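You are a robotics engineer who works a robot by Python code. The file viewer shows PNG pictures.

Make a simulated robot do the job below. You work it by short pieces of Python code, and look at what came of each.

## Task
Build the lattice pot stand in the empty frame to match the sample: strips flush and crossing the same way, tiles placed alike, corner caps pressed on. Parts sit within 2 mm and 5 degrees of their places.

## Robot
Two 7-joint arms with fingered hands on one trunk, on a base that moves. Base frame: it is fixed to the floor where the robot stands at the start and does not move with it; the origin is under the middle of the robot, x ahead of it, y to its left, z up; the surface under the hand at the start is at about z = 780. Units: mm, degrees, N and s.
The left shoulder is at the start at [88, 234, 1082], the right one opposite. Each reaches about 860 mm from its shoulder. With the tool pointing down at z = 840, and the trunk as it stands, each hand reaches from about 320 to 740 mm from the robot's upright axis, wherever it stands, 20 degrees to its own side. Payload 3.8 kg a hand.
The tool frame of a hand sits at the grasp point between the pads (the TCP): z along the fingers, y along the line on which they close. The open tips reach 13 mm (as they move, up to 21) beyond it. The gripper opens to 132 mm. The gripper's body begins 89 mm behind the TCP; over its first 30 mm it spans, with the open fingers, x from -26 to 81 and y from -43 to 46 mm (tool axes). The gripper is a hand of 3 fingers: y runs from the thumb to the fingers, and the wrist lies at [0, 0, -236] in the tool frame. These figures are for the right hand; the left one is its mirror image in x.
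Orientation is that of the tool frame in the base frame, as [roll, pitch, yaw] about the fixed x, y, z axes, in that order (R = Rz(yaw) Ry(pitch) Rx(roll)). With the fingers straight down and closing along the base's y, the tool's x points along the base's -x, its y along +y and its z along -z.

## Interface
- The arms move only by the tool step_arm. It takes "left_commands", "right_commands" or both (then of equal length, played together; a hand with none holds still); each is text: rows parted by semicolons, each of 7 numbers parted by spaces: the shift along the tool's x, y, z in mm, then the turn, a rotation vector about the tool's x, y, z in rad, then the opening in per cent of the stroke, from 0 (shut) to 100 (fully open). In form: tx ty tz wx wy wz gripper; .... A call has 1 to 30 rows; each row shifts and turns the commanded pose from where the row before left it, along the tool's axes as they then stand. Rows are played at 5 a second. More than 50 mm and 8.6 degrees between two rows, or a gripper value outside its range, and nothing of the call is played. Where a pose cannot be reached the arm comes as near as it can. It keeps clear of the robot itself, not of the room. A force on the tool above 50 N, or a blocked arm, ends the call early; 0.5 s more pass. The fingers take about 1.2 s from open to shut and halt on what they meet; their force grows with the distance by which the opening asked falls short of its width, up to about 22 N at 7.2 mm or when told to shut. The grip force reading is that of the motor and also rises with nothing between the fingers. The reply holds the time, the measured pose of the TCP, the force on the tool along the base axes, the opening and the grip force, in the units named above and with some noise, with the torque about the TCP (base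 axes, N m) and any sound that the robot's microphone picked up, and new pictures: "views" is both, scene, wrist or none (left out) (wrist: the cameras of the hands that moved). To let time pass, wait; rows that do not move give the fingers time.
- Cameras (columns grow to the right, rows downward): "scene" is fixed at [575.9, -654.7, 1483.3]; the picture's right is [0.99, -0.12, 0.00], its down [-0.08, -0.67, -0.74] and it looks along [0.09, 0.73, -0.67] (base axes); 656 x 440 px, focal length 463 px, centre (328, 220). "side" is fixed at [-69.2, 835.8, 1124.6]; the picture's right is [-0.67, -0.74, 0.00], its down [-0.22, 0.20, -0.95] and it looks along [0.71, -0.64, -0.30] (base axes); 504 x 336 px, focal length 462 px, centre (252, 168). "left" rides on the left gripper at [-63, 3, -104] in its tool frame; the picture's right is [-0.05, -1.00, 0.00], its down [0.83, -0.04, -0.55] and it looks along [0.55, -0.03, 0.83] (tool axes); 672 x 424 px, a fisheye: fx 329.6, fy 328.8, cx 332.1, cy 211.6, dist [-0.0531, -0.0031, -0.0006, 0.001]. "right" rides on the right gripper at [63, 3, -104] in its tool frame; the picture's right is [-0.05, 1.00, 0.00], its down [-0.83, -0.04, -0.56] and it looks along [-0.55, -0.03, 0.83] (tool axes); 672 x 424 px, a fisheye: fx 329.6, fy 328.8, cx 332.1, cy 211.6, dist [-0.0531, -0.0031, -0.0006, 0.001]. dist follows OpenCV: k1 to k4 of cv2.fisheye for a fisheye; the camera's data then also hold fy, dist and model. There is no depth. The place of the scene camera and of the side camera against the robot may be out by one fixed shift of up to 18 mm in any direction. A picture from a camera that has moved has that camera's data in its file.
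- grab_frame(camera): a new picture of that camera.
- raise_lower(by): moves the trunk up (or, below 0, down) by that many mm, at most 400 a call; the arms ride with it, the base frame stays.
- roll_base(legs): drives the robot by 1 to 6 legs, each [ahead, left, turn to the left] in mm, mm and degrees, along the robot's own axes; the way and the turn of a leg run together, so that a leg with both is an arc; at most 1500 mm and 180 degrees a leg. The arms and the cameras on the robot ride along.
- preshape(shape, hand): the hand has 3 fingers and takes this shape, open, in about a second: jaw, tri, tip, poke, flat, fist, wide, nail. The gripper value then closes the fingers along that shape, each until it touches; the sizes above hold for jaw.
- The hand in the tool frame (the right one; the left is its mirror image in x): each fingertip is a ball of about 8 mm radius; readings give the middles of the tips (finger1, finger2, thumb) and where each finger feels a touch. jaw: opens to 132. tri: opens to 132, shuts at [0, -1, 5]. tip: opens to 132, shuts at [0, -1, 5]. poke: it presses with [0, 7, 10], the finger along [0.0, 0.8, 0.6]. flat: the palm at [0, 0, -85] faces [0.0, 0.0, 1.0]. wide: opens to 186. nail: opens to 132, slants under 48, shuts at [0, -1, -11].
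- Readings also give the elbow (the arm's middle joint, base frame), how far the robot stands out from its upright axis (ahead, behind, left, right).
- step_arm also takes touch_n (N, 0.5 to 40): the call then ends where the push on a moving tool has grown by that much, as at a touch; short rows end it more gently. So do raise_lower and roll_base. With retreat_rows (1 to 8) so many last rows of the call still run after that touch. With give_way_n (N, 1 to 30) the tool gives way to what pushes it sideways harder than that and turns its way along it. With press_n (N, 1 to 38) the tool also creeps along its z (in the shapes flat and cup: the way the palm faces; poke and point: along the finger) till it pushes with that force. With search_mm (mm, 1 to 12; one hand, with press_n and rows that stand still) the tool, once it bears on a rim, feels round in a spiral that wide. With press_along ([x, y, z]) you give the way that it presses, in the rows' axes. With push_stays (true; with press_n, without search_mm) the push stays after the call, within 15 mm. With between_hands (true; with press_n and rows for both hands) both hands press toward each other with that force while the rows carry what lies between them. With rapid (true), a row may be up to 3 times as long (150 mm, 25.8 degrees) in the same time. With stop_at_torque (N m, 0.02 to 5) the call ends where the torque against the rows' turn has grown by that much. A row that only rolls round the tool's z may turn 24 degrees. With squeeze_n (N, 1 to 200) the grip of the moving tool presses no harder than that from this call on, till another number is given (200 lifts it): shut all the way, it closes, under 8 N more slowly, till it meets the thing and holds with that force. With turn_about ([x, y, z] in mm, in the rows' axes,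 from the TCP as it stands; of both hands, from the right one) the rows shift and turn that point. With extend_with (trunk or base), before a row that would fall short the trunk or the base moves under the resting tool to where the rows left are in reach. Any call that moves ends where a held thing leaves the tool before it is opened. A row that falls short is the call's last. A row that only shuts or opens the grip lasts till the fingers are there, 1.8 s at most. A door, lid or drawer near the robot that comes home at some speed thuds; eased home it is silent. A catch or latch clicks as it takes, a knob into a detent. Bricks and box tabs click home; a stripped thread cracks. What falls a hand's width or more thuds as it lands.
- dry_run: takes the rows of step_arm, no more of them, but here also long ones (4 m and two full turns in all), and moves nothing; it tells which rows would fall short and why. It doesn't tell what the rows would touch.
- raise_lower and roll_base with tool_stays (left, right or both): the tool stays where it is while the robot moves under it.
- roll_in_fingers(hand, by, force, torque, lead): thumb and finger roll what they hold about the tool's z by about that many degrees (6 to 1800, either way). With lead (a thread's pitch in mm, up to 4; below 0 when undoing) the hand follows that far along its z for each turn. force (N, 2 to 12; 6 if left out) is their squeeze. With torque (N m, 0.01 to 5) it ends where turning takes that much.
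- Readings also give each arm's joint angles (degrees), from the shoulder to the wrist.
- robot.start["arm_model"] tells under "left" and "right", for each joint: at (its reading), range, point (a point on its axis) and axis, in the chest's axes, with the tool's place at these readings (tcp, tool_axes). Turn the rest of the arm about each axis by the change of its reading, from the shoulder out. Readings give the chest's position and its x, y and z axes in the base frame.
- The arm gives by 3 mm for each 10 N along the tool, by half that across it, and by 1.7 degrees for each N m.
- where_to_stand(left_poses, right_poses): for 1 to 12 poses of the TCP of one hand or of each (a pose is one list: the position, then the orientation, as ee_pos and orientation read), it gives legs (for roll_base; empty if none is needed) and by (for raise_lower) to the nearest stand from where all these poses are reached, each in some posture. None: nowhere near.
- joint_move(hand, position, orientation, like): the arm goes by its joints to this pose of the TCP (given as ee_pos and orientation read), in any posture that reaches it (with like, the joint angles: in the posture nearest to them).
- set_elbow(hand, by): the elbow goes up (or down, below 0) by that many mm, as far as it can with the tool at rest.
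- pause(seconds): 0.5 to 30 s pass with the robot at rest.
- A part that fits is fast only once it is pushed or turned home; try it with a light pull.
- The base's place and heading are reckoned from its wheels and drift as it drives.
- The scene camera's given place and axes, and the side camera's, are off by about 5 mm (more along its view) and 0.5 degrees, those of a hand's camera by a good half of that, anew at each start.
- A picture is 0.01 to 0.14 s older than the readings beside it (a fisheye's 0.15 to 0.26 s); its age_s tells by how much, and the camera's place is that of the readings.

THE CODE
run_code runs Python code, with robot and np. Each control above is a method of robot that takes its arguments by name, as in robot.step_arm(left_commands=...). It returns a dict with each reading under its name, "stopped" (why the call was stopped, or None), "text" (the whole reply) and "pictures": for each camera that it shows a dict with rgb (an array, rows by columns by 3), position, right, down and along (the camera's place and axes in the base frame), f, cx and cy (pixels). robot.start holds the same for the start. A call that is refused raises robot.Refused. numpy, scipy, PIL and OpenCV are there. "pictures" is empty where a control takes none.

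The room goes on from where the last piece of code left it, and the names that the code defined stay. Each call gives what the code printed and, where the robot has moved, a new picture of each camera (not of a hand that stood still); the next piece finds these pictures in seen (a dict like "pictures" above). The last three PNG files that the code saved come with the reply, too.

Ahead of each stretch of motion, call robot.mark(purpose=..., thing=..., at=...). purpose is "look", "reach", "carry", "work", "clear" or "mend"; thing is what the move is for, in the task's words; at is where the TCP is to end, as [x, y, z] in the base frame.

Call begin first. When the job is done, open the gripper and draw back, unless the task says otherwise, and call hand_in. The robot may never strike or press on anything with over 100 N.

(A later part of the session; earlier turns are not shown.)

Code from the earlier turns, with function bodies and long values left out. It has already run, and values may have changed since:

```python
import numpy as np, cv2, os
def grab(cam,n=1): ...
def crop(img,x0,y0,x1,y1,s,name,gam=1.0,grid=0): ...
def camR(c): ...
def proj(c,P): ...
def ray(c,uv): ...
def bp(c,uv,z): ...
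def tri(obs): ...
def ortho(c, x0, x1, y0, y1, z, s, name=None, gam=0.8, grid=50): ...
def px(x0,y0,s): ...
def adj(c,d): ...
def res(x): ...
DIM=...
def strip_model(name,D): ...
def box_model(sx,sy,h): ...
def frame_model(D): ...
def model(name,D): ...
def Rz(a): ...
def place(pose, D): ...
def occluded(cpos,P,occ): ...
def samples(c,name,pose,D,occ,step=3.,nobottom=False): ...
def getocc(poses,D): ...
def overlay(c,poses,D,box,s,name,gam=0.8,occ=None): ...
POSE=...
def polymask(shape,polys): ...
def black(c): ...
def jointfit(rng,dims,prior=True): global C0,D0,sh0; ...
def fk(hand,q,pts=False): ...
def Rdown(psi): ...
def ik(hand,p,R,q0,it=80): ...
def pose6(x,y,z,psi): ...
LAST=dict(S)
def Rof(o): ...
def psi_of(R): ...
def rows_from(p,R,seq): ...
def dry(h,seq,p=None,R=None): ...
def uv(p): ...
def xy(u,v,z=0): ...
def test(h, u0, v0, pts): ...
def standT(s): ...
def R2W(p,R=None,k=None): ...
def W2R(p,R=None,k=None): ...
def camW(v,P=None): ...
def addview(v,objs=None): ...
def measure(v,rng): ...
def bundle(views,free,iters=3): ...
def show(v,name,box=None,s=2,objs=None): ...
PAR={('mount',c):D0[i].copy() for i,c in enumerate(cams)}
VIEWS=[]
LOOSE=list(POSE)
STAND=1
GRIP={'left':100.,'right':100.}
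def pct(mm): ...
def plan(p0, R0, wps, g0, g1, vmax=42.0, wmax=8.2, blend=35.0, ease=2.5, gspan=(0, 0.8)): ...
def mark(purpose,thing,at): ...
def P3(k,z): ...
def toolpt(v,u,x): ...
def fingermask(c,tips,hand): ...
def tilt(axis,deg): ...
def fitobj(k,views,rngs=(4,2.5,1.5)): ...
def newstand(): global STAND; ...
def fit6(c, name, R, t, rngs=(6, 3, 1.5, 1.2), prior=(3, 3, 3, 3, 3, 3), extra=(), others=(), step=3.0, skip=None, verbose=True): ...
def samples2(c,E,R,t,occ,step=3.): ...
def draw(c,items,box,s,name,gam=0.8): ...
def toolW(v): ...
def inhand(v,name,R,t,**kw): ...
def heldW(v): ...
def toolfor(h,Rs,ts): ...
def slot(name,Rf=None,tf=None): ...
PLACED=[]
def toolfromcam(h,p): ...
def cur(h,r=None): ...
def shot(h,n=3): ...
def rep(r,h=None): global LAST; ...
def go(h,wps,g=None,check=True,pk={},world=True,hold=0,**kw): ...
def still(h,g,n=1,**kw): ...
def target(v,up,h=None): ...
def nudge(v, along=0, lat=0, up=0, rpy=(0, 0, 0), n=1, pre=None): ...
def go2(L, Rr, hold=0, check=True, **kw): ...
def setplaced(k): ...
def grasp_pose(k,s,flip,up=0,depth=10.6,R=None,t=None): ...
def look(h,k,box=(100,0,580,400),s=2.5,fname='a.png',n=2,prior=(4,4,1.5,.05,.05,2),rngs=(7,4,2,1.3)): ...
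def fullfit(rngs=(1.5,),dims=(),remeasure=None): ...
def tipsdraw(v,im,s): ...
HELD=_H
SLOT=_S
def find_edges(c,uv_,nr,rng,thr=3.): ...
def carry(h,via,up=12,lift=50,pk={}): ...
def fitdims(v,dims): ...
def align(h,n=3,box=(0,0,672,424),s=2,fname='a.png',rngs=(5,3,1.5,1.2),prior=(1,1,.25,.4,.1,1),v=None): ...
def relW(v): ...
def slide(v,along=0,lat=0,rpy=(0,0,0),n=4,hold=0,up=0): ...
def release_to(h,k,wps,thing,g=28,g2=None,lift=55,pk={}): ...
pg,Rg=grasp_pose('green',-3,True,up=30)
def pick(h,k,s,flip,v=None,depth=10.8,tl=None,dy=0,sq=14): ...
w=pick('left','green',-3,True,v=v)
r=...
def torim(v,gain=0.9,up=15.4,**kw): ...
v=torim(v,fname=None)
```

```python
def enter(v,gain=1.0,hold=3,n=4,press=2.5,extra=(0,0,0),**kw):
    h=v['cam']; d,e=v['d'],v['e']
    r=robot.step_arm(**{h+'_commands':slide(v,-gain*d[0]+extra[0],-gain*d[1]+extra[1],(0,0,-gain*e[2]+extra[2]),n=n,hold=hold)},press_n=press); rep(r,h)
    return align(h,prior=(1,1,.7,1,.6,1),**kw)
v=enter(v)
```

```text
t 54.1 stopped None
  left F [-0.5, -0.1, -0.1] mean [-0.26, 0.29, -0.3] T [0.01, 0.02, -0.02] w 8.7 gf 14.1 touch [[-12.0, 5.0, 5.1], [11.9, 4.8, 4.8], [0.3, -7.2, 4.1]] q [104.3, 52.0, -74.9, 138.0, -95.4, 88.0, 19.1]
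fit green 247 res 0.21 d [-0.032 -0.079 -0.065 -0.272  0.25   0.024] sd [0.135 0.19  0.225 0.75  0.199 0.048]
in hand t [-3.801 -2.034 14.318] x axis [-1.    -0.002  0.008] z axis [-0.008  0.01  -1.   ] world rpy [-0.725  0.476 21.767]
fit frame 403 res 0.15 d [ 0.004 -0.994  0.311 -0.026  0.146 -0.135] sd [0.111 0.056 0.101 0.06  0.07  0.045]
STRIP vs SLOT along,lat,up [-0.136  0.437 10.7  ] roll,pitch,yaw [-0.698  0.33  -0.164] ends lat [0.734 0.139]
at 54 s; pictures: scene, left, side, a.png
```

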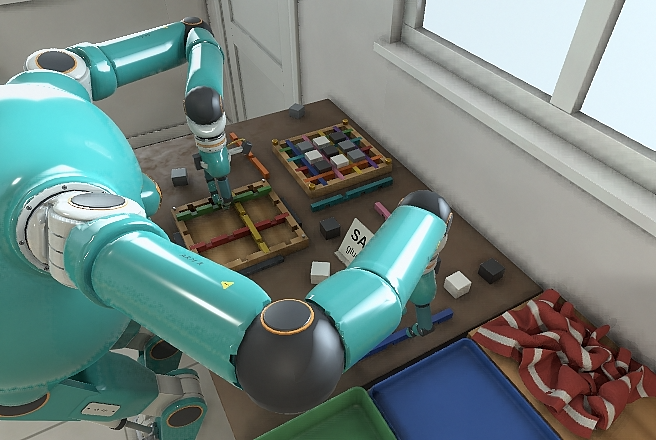

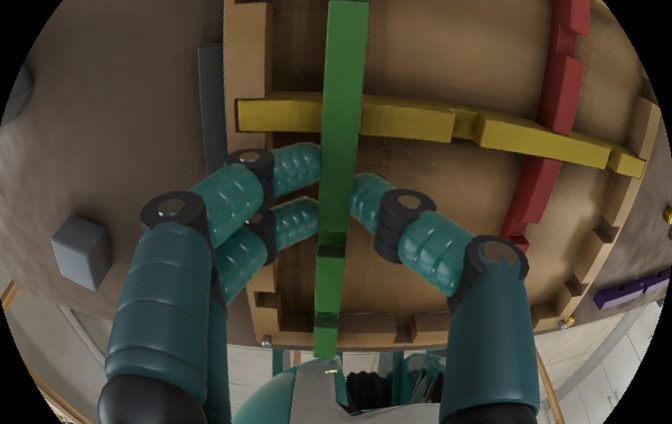

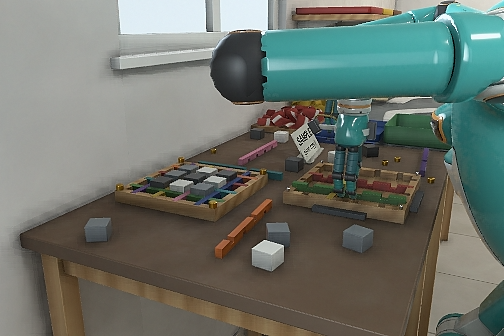

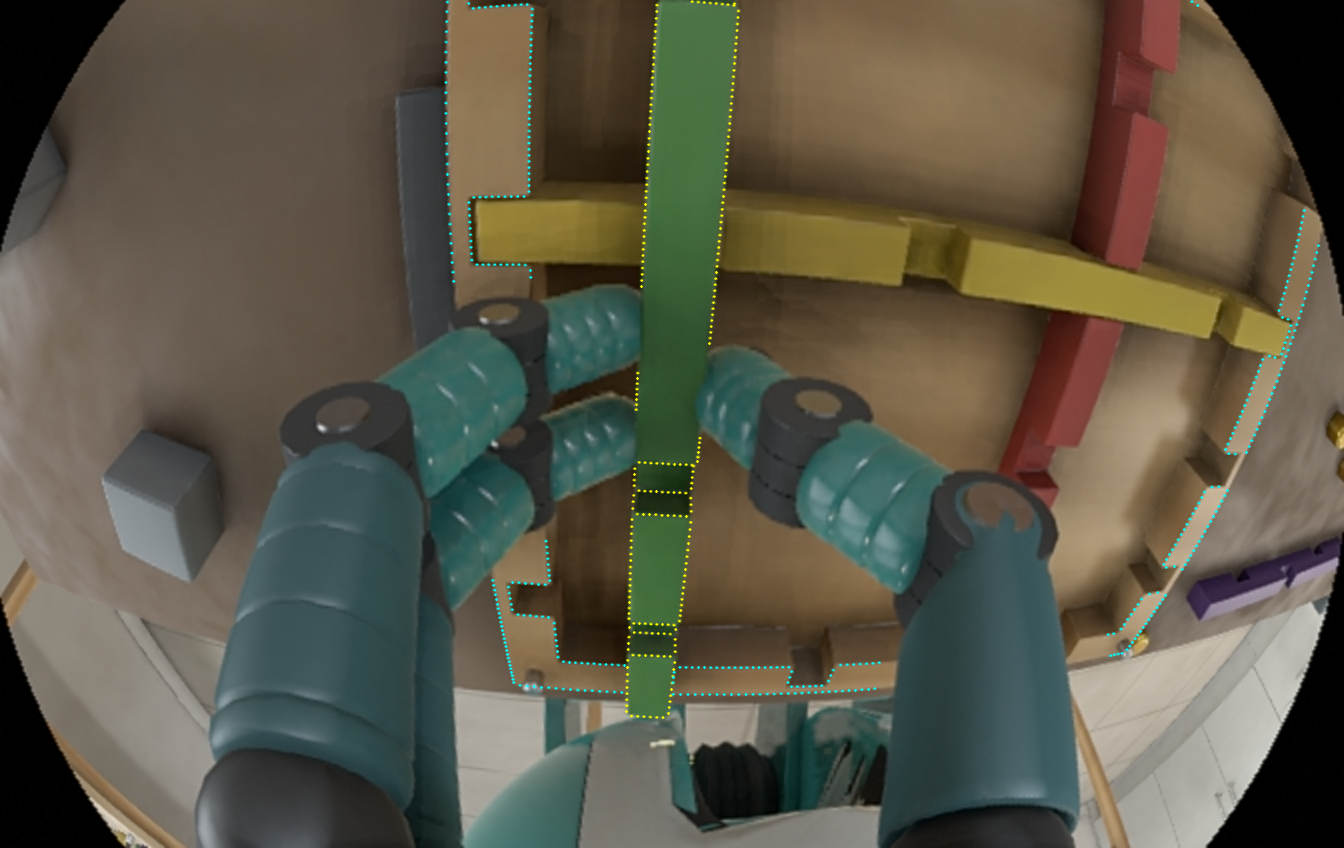

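```python
def crossings(v):
    h=v['cam']; name=HELD[h][0]; Rs,ts,Rf,tf=v['fit']; c=camW(v); Rg,tg=slot(name,Rf,tf); out=[]
    items={k:slot(k,Rf,tf) for k in PLACED}
    for k in PLACED:
        if (SLOT[k][2]-SLOT[name][2])%180==0: continue
        oth=[(Rs,ts,model(name,DIM)[1]),(Rf,tf,model('frame',DIM)[1])]+[(*items[o],model(o,DIM)[1]) for o in PLACED if o!=k]
        R0,t0=items[k]; R1,t1=fit6(c,k,R0,t0,rngs=(3,2,1.3),prior=(.5,.5,.2,.1,.05,.3),others=oth,skip=lambda X:X[:,2]<DIM['H']-.1,verbose=False)
        X=tg+Rg[:,0]*((t0-tg)@Rg[:,0])
        dk=Rg.T@(t1+R1@(R0.T@(X-t0))-X); dh=Rg.T@(ts+Rs@(Rg.T@(X-tg))-X)
        print(k,'at s=%.0f'%((t0-tg)@Rg[:,0]),'its offset',dk.round(2),'held minus it',(dh-dk)[:2].round(2)); out.append((dh-dk)[:2])
    return np.array(out)
crossings(v);
```

```text
yellow at s=24 its offset [-0.11 -0.54 -0.18] held minus it [-0.03  0.9 ]
at 54 s; pictures: none, as the robot has not moved
```

```python
def slide2(v,steps):
    # steps: list of (along,lat,up,yaw) totals from now, one row each
    h=v['cam']; Rs,ts,Rf,tf=v['fit']; Rg,tg=slot(HELD[h][0],Rf,tf); p,R=toolW(v); seq=[]
    for a,l,u,y in steps:
        dR=Rg@Rz(y)@Rg.T; seq.append((ts+dR@(p-ts)+Rg@np.array([a,l,u]),dR@R,GRIP[h]))
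    return {h+'_commands':rows_from(p,R,seq)}
r=robot.step_arm(**slide2(v,[(0,-.4,-.7,0),(0,-.75,-1.7,0),(0,-.75,-3,0),(0,-.75,-4.3,0),(0,-.75,-5.5,0),(0,-.75,-5.5,0)]),touch_n=3.5); rep(r,'left')
v=align('left',prior=(1,1,.7,1,.6,1),fname=None); crossings(v);
```

```text
t 55.5 stopped None
  left F [-0.4, 0.1, -0.2] mean None T [0.07, 0.01, 0.03] w 8.7 gf 14.1 touch [[-11.4, 5.6, 5.7], [12.2, 5.2, 4.7], [0.0, -7.1, 4.7]] q [103.8, 51.7, -75.4, 137.8, -96.4, 87.9, 19.2]
fit green 249 res 0.21 d [ 0.023  0.037 -0.005  0.018 -0.218  0.113] sd [0.134 0.192 0.225 0.756 0.186 0.049]
in hand t [-3.825 -1.997 14.323] x axis [-1.    -0.     0.005] z axis [-0.005  0.01  -1.   ] world rpy [-0.708  0.165 21.935]
fit frame 380 res 0.15 d [-0.903 -0.866 -0.682 -0.032  0.058 -0.091] sd [0.126 0.057 0.103 0.058 0.072 0.046]
STRIP vs SLOT along,lat,up [-0.329  0.004  5.201] roll,pitch,yaw [-0.675  0.108 -0.039] ends lat [ 0.075 -0.066]
yellow at s=24 its offset [-0.11 -0.41 -0.22] held minus it [-0.22  0.4 ]
at 56 s; pictures: scene, left, side
```

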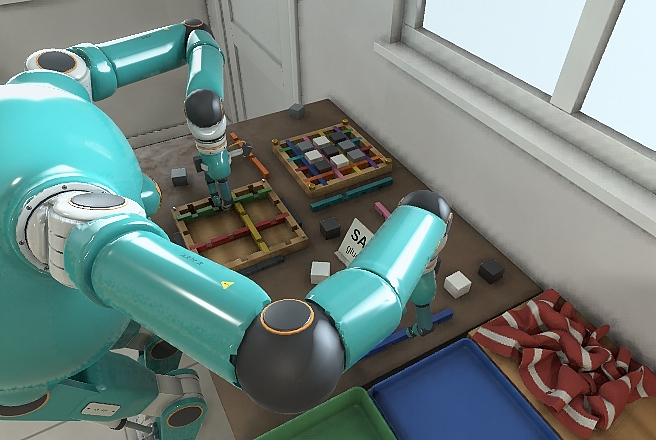

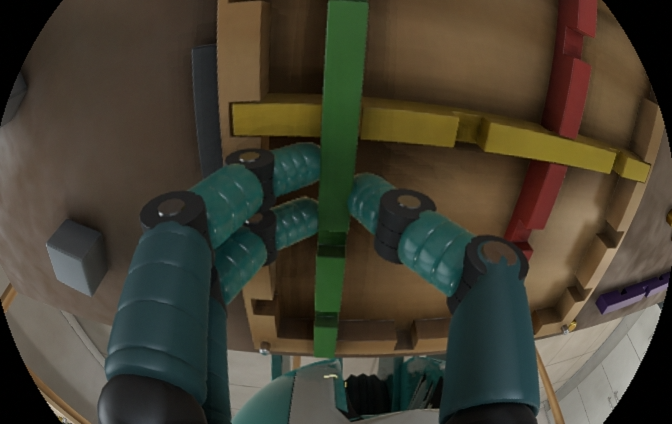

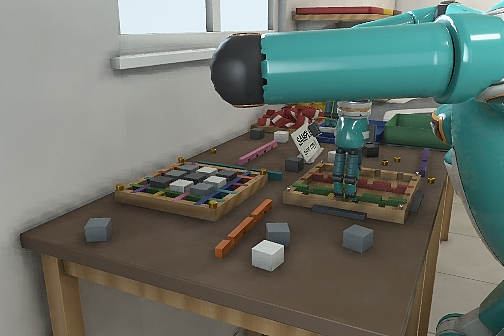

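```python
def checkseat(h,k,fname='a.png',box=(100,0,580,380),s=2.5):
    v=shot(h,2); c=camW(v); Rf,tf=place(POSE['frame'],DIM)
    oth=[(*slot(o),model(o,DIM)[1]) for o in set(PLACED)|{k}]
    Rf,tf=fit6(c,'frame',Rf,tf,rngs=(7,4,2,1.3),prior=(3,3,2,.15,.15,1),others=oth)
    R0,t0=slot(k,Rf,tf); R1,t1=fit6(c,k,R0,t0,rngs=(6,4,2,1.3),prior=(.5,.5,3,.3,1.5,.3),others=[(Rf,tf,model('frame',DIM)[1])]+[(*slot(o,Rf,tf),model(o,DIM)[1]) for o in PLACED if o!=k],skip=lambda X:X[:,2]<DIM['H']-.1)
    draw(c,[(k,R1,t1),('frame',Rf,tf)],box,s,fname); return v
mark('clear','green strip',R2W(cur('left')[0])+[0,0,50])
r=still('left',pct(16),2)
v=checkseat('left','green')
s2=shot('side',3); crop(s2['f32'],280,150,430,225,8,'b.png',0.9)
```

```text
t 56.9 stopped None
  left F [0.7, -2.0, 0.5] mean [0.1, -0.27, 0.45] T [0.05, 0.01, -0.02] w 14.8 gf 0.0 touch [[-10.8, 27.3, 3.7], [11.9, 27.5, 3.8], None] q [103.8, 51.6, -75.4, 137.8, -96.4, 87.9, 19.2]
fit frame 394 res 0.14 d [-0.931 -0.833 -0.147 -0.035  0.076 -0.085] sd [0.134 0.057 0.103 0.059 0.072 0.046]
fit green 234 res 0.26 d [-0.431 -0.467 -0.259  0.033  0.23  -0.044] sd [0.124 0.087 0.26  0.295 0.247 0.053]
at 57 s; pictures: scene, left, side, a.png, b.png
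```

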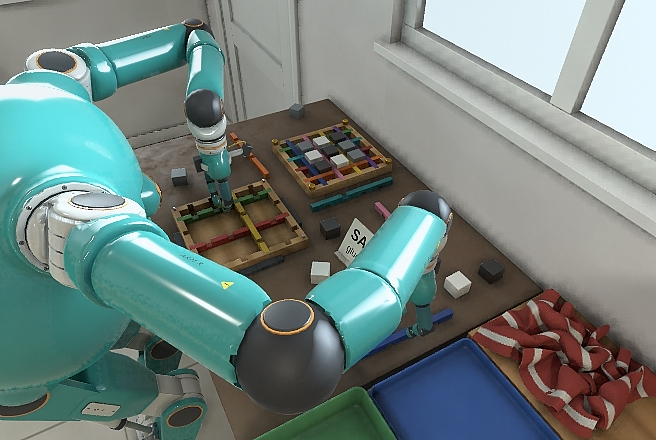

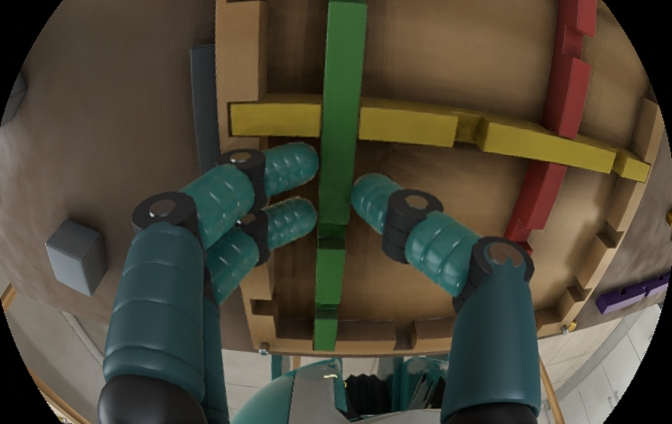

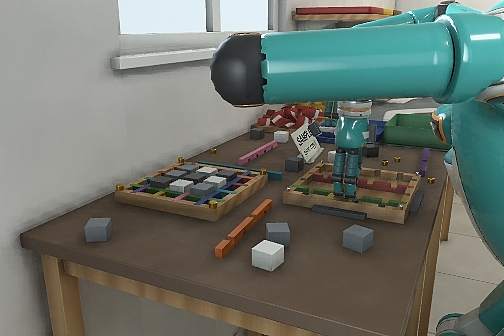

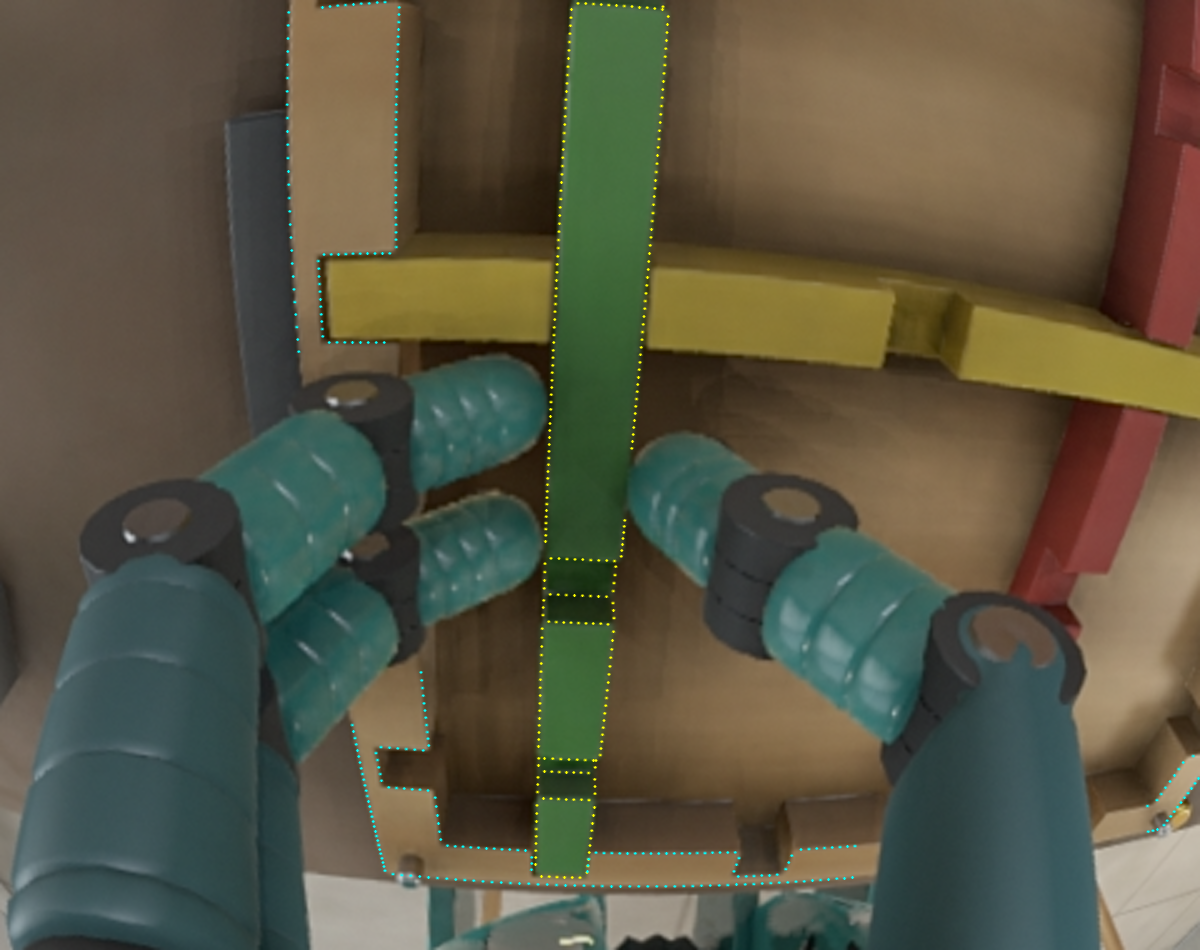

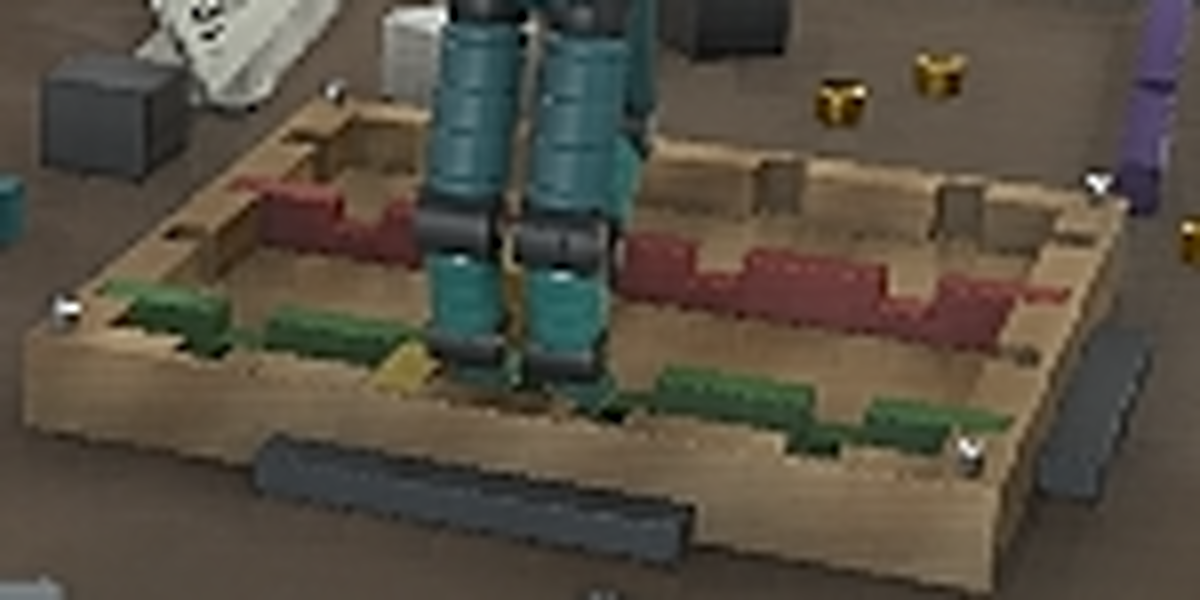

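```python
setplaced('green')
BASE=lambda:(np.r_[LAST['robot x, y, heading'][:2],0],LAST['robot x, y, heading'][2])
print(BASE(),uv(BASE()[0]))
def emu(h,back,left,poses):
    d=Rz(BASE()[1])@np.array([back,-left,0]); return dry(h,[(W2R(p)+d,W2R(p,R)[1],20) for p,R in poses]).split('\n')[0][:260]
for back in(90,110,130):
    print(back,'blue',emu('right',back,0,[(xy(480,-350,880),Rdown(230)),(xy(384,-85,860),Rdown(292)),(xy(384,-85,803),Rdown(292))]))
    print(back,'purple',emu('right',back,0,[(xy(384,-200,860),Rdown(292)),(xy(353,-367,860),Rdown(296)),(xy(353,-367,795),Rdown(296)),(xy(353,-367,860),Rdown(296)),(xy(528,-85,860),Rdown(292))]))
```

```text
(array([157.3, -32.2,   0. ]), 22.3) [133.784 -88.781]
90 blue right hand would fall short: row 3 (row 3: the arm would meet the other arm; short by 50.0 mm and 0.0 degrees; the last pose is in reach with the trunk moved by -50.0 mm; with extend_with the robot looks for a place from which the rows are in reach)
90 purple right hand would fall short: row 2, 3, 4 (row 2: joint 4, 6 at its end (1 is at the shoulder); short by 99.0 mm and 2.0 degrees; another posture of the arm reaches the last pose; with extend_with the robot looks for a place from which the rows are in reach)
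110 blue every row is in reach
110 purple every row is in reach
130 blue every row is in reach
130 purple every row is in reach
at 57 s; pictures: scene, side
```

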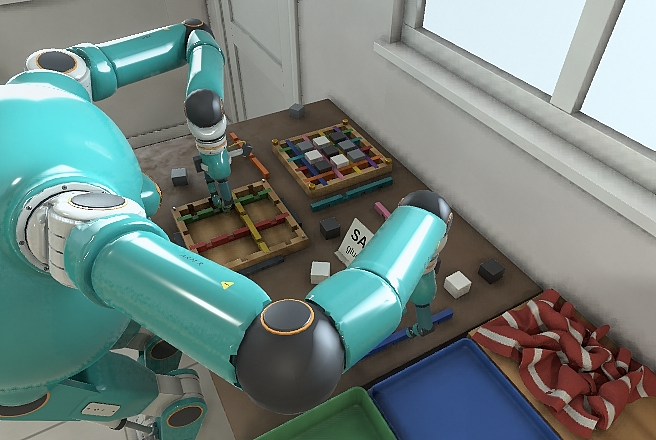

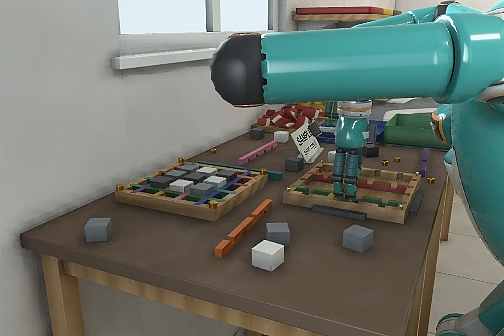

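```python
p,R=R2W(*cur('left')); pg,Rg=grasp_pose('orange',-3,True,up=32)
mark('reach','orange strip',pg-[0,0,32])
r=go('left',[(p+[0,0,50],R),(pg+[0,0,30],Rg),(pg,Rg)],g=pct(25),pk=dict(gspan=(0.25,0.7)),hold=1)
vl=look('left','orange'); vr=look('right','blue',fname='b.png')
```

```text
t 60.5 stopped None
  left F [0.1, 0.0, -0.2] mean None T [0.01, -0.02, 0.01] w 23.0 gf 0.1 touch None q [97.2, 83.1, -70.7, 121.6, -88.0, 81.9, 65.4]
  rows 16 uvz [578.9 165.3 827.6] psi 295.6 err [-0.32  0.62  0.  ] [-0.16 -0.28 -0.05]
fit orange 241 res 0.16 d [ 0.51  -0.168  0.297  0.001  0.002 -0.205] sd [0.153 0.045 0.302 0.05  0.05  0.052]
fit blue 138 res 0.15 d [ 0.255 -0.266  0.484 -0.     0.001  0.042] sd [0.184 0.071 0.367 0.05  0.05  0.077]
at 61 s; pictures: scene, left, side, a.png, b.png
```

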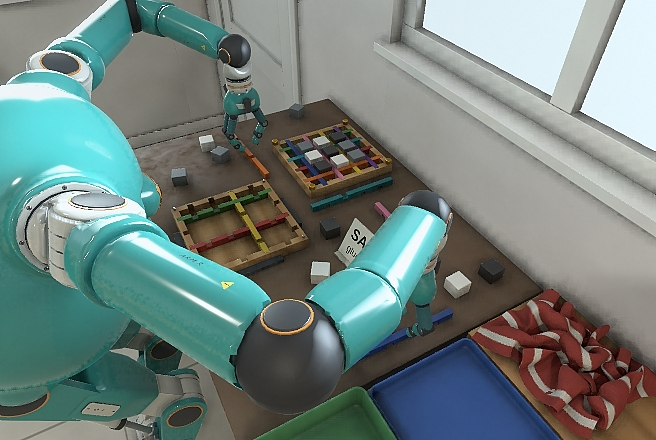

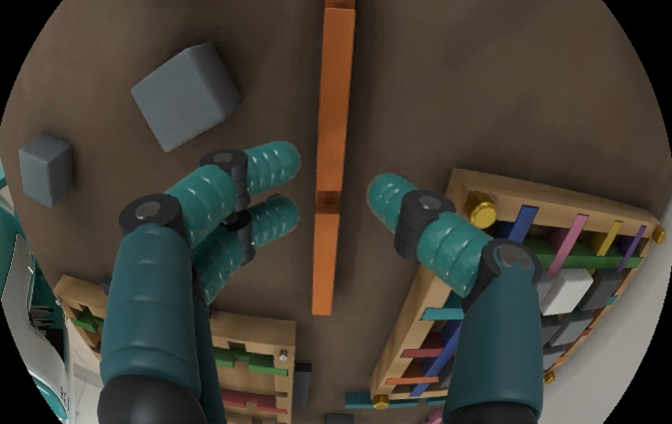

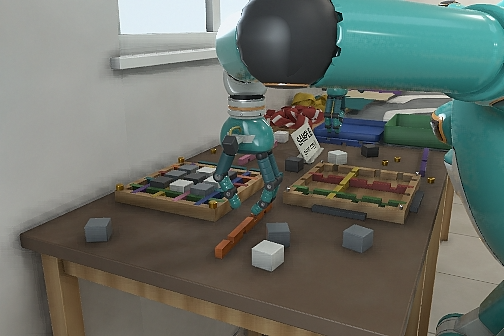

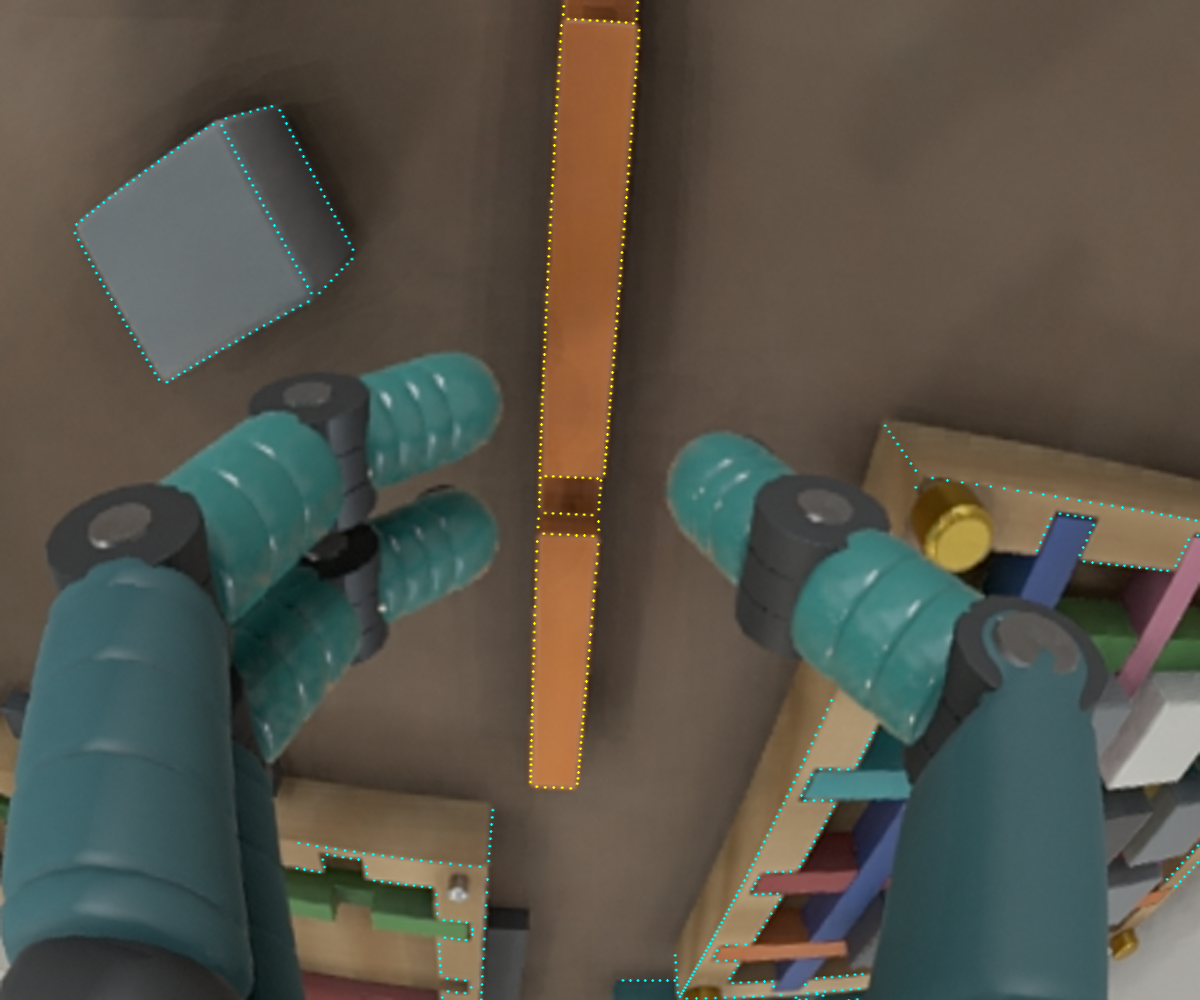

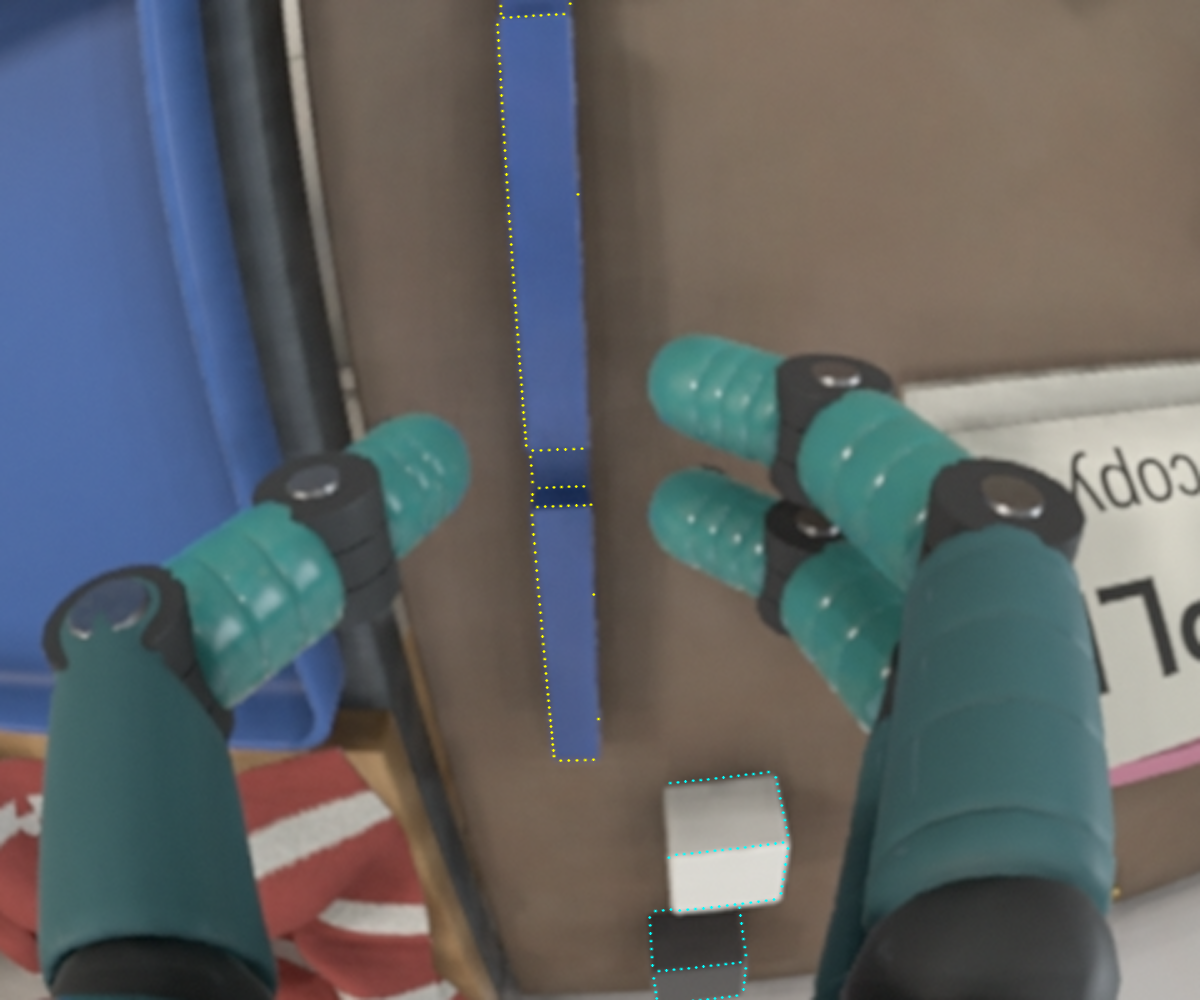

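```python
def gpose(v,k,s,flip,depth,dy=0,tl=None):
    R,t=v['obj']; pg,Rg=grasp_pose(k,s,flip,depth=depth,R=R,t=t)
    if tl is not None:
        ball=pg-[0,0,4.8]; Rg=tl@Rg; pg=ball-Rg[:,2]*4.8
    return pg+Rg[:,1]*dy,Rg
def still2(gl,gr,n=2,**kw):
    r=robot.step_arm(left_commands='; '.join(['0 0 0 0 0 0 %.2f'%gl]*n),right_commands='; '.join(['0 0 0 0 0 0 %.2f'%gr]*n),**kw); GRIP['left']=gl;GRIP['right']=gr; return rep(r)
def gripped(h,k,v,fname):
    w=shot(h,3); Rs,ts=inhand(w,k,*v['obj'],rngs=(9,6,3,1.5,1.2),prior=(3,3,3,.7,.08,2))
    draw(camW(w),[(k,Rs,ts)],(220,0,440,400),2,fname); return w
gl=gpose(vl,'orange',-3,True,11.6,dy=0.5); gr=gpose(vr,'blue',3,True,10.9)
mark('reach','blue strip and orange strip',gr[0])
pk=dict(vmax=12,ease=1.5)
r=go2(dict(wps=[gl],pk=pk),dict(wps=[gr],pk=pk),touch_n=4)
if r and not r['stopped']:
    r=still2(0,0,squeeze_n=14)
    wl=gripped('left','orange',vl,'a.png'); wr=gripped('right','blue',vr,'b.png')
```

```text
t 62.3 stopped None
  left F [0.1, -0.2, 0.1] mean None T [0.02, -0.05, 0.0] w 23.0 gf 0.0 touch None q [94.2, 81.3, -72.1, 120.7, -91.5, 79.6, 65.7]
  right F [-0.1, 0.2, 1.1] mean None T [0.0, 0.03, 0.01] w 28.3 gf 0.1 touch None q [92.8, 93.9, -77.4, 106.3, 95.1, -72.9, -53.9]
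  rows {'left': 4, 'right': 4}
t 63.9 stopped None
  left F [0.6, -1.0, 0.2] mean [-0.05, 0.01, 0.62] T [0.0, -0.04, -0.01] w 6.3 gf 14.2 touch [[-10.2, 5.9, 6.0], [12.1, 6.2, 4.6], [1.0, -5.8, 4.6]] q [94.1, 81.3, -72.1, 120.7, -91.6, 79.5, 65.7]
  right F [0.8, -0.4, -0.8] mean [0.0, 0.04, 0.23] T [-0.04, 0.0, -0.01] w 9.4 gf 14.0 touch [[12.7, 5.4, 4.5], [-11.1, 4.6, 5.3], [-0.3, -7.0, 5.0]] q [92.8, 93.9, -77.4, 106.3, 95.1, -72.9, -53.9]
fit orange 224 res 0.16 d [-0.962 -1.817  0.574 -0.088  0.01  -0.135] sd [0.119 0.17  0.205 0.649 0.077 0.044]
in hand t [-3.875 -1.06  16.327] x axis [-1.    -0.005 -0.002] z axis [ 0.002  0.007 -1.   ] world rpy [ -0.088   0.012 115.361]
fit blue 141 res 0.14 d [-0.142 -0.041  0.75  -0.059 -0.003 -0.318] sd [0.127 0.159 0.221 0.611 0.077 0.064]
in hand t [ 3.524 -0.495 14.852] x axis [-1.    -0.006  0.   ] z axis [-0.     0.004 -1.   ] world rpy [-0.059 -0.002 20.056]
at 64 s; pictures: scene, right, left, side, a.png, b.png
```

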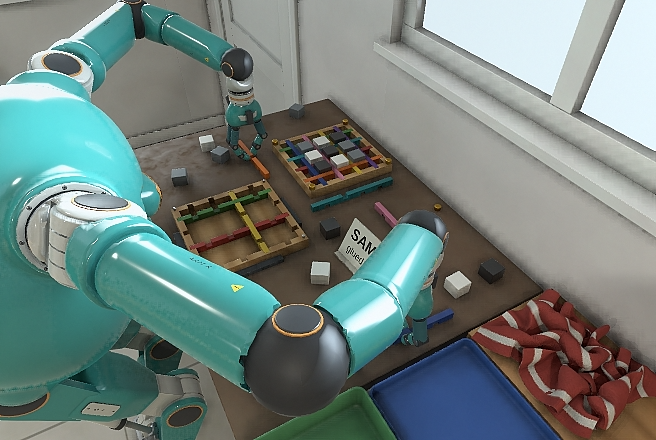

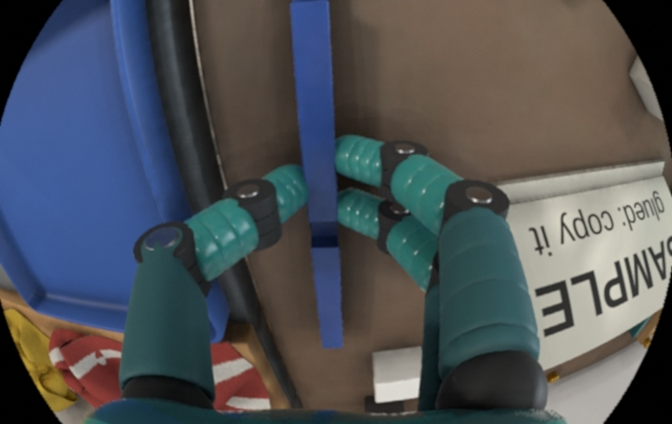

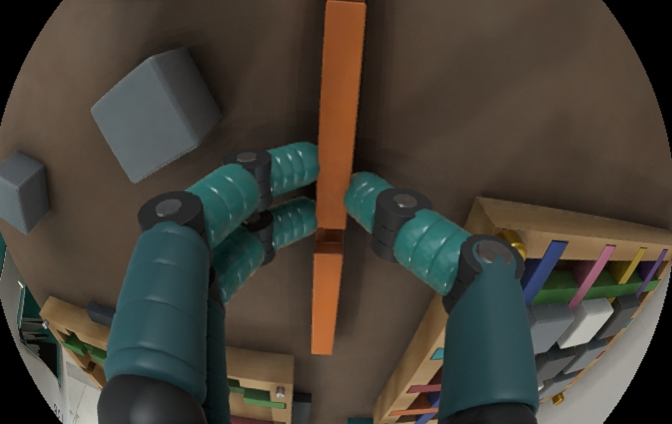

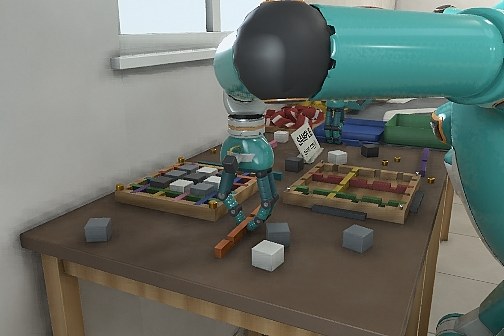

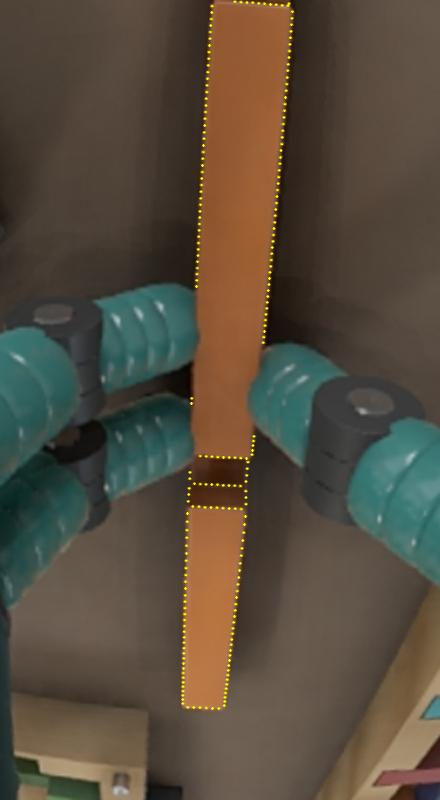

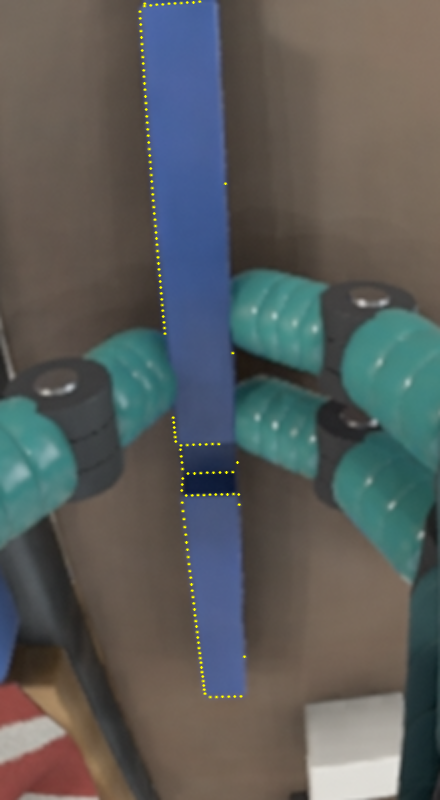

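```python
LOOSE.remove('orange');LOOSE.remove('blue')
for w_ in VIEWS:
    w_['objs']=[o for o in w_['objs'] if o not in('orange','blue')]; w_['M']=[m for m in w_['M'] if m[0] not in('orange','blue')]
pl,Rl=R2W(*cur('left')); pr,Rr_=R2W(*cur('right'))
mark('carry','blue strip',toolfor('right',*slot('blue'))[0])
r=go2(dict(wps=[(pl+[0,0,60],Rl)]),dict(wps=[(pr+[0,0,60],Rr_)]))
r=robot.roll_base(legs=[[-125,0,0]]); rep(r); newstand(); print(BASE(),uv(BASE()[0]))
def register(hs=('left','right')):
    vs=[]
    for h in hs:
        v=shot(h,2)
        if h in HELD and GRIP[h]==0:
            Rs,ts=heldW(v); E,B=model(HELD[h][0],DIM); c=camW(v); X=np.vstack([E[:,:3],E[:,3:]])@Rs.T+ts
            m=np.zeros(v['mask'].shape,np.uint8); cv2.fillConvexPoly(m,cv2.convexHull(np.round(proj(c,X)).astype(np.int32)),1); v['mask']|=cv2.dilate(m,np.ones((9,9),np.uint8))>0
        vs.append(addview(v))
    for rng in(8,5,3,1.5):
        for v in vs: measure(v,rng)
        e=bundle(vs,[('stand',STAND)]+([('jit',v['id']) for v in vs] if rng<4 else []))
    print('stand',PAR['stand',STAND],e,[PAR['jit',v['id']] for v in vs]); return vs
vs=register(); show(vs[0],'a.png'); show(vs[1],'b.png');
```

```text
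t 65.0 stopped None
  left F [-0.9, 0.4, -0.4] mean None T [0.01, 0.01, 0.0] w 6.4 gf 14.2 touch [[-11.1, 5.9, 5.5], [11.8, 5.9, 4.3], [-0.4, -6.0, 4.7]] q [99.2, 83.8, -67.7, 121.2, -84.3, 85.9, 64.8]
  right F [0.9, -0.6, 0.3] mean None T [0.01, 0.01, 0.0] w 9.4 gf 13.8 touch [[11.6, 5.2, 4.8], [-11.4, 4.9, 5.6], [-0.7, -6.7, 3.6]] q [97.2, 96.7, -73.0, 106.9, 99.3, -80.9, -54.9]
  rows {'left': 3, 'right': 3}
t 66.6 stopped None
  left F [-0.6, -0.1, -0.4] mean None T [0.0, -0.05, 0.0] w 6.4 gf 14.2 touch [[-10.8, 5.9, 4.7], [11.7, 5.3, 5.0], [0.5, -6.2, 4.3]] q [99.4, 83.5, -67.7, 121.2, -84.5, 86.3, 65.2]
  right F [0.2, 0.8, 0.0] mean None T [-0.02, 0.02, -0.04] w 9.4 gf 14.1 touch [[11.7, 5.2, 5.4], [-10.9, 4.9, 4.6], [-0.2, -7.3, 4.5]] q [97.2, 96.7, -73.0, 106.9, 99.3, -80.9, -54.9]
(array([ 43.8, -79.9,   0. ]), 22.1) [ 10.68 -90.49]
stand [ 2.681 -0.032 -0.224] [0.29, 0.3] [array([ 0.025, -0.302,  1.553,  0.056, -0.043, -0.008]), array([ 0.58 , -0.588,  0.641,  0.053,  0.001, -0.034])]
at 67 s; pictures: scene, right, left, side, a.png, b.png
```

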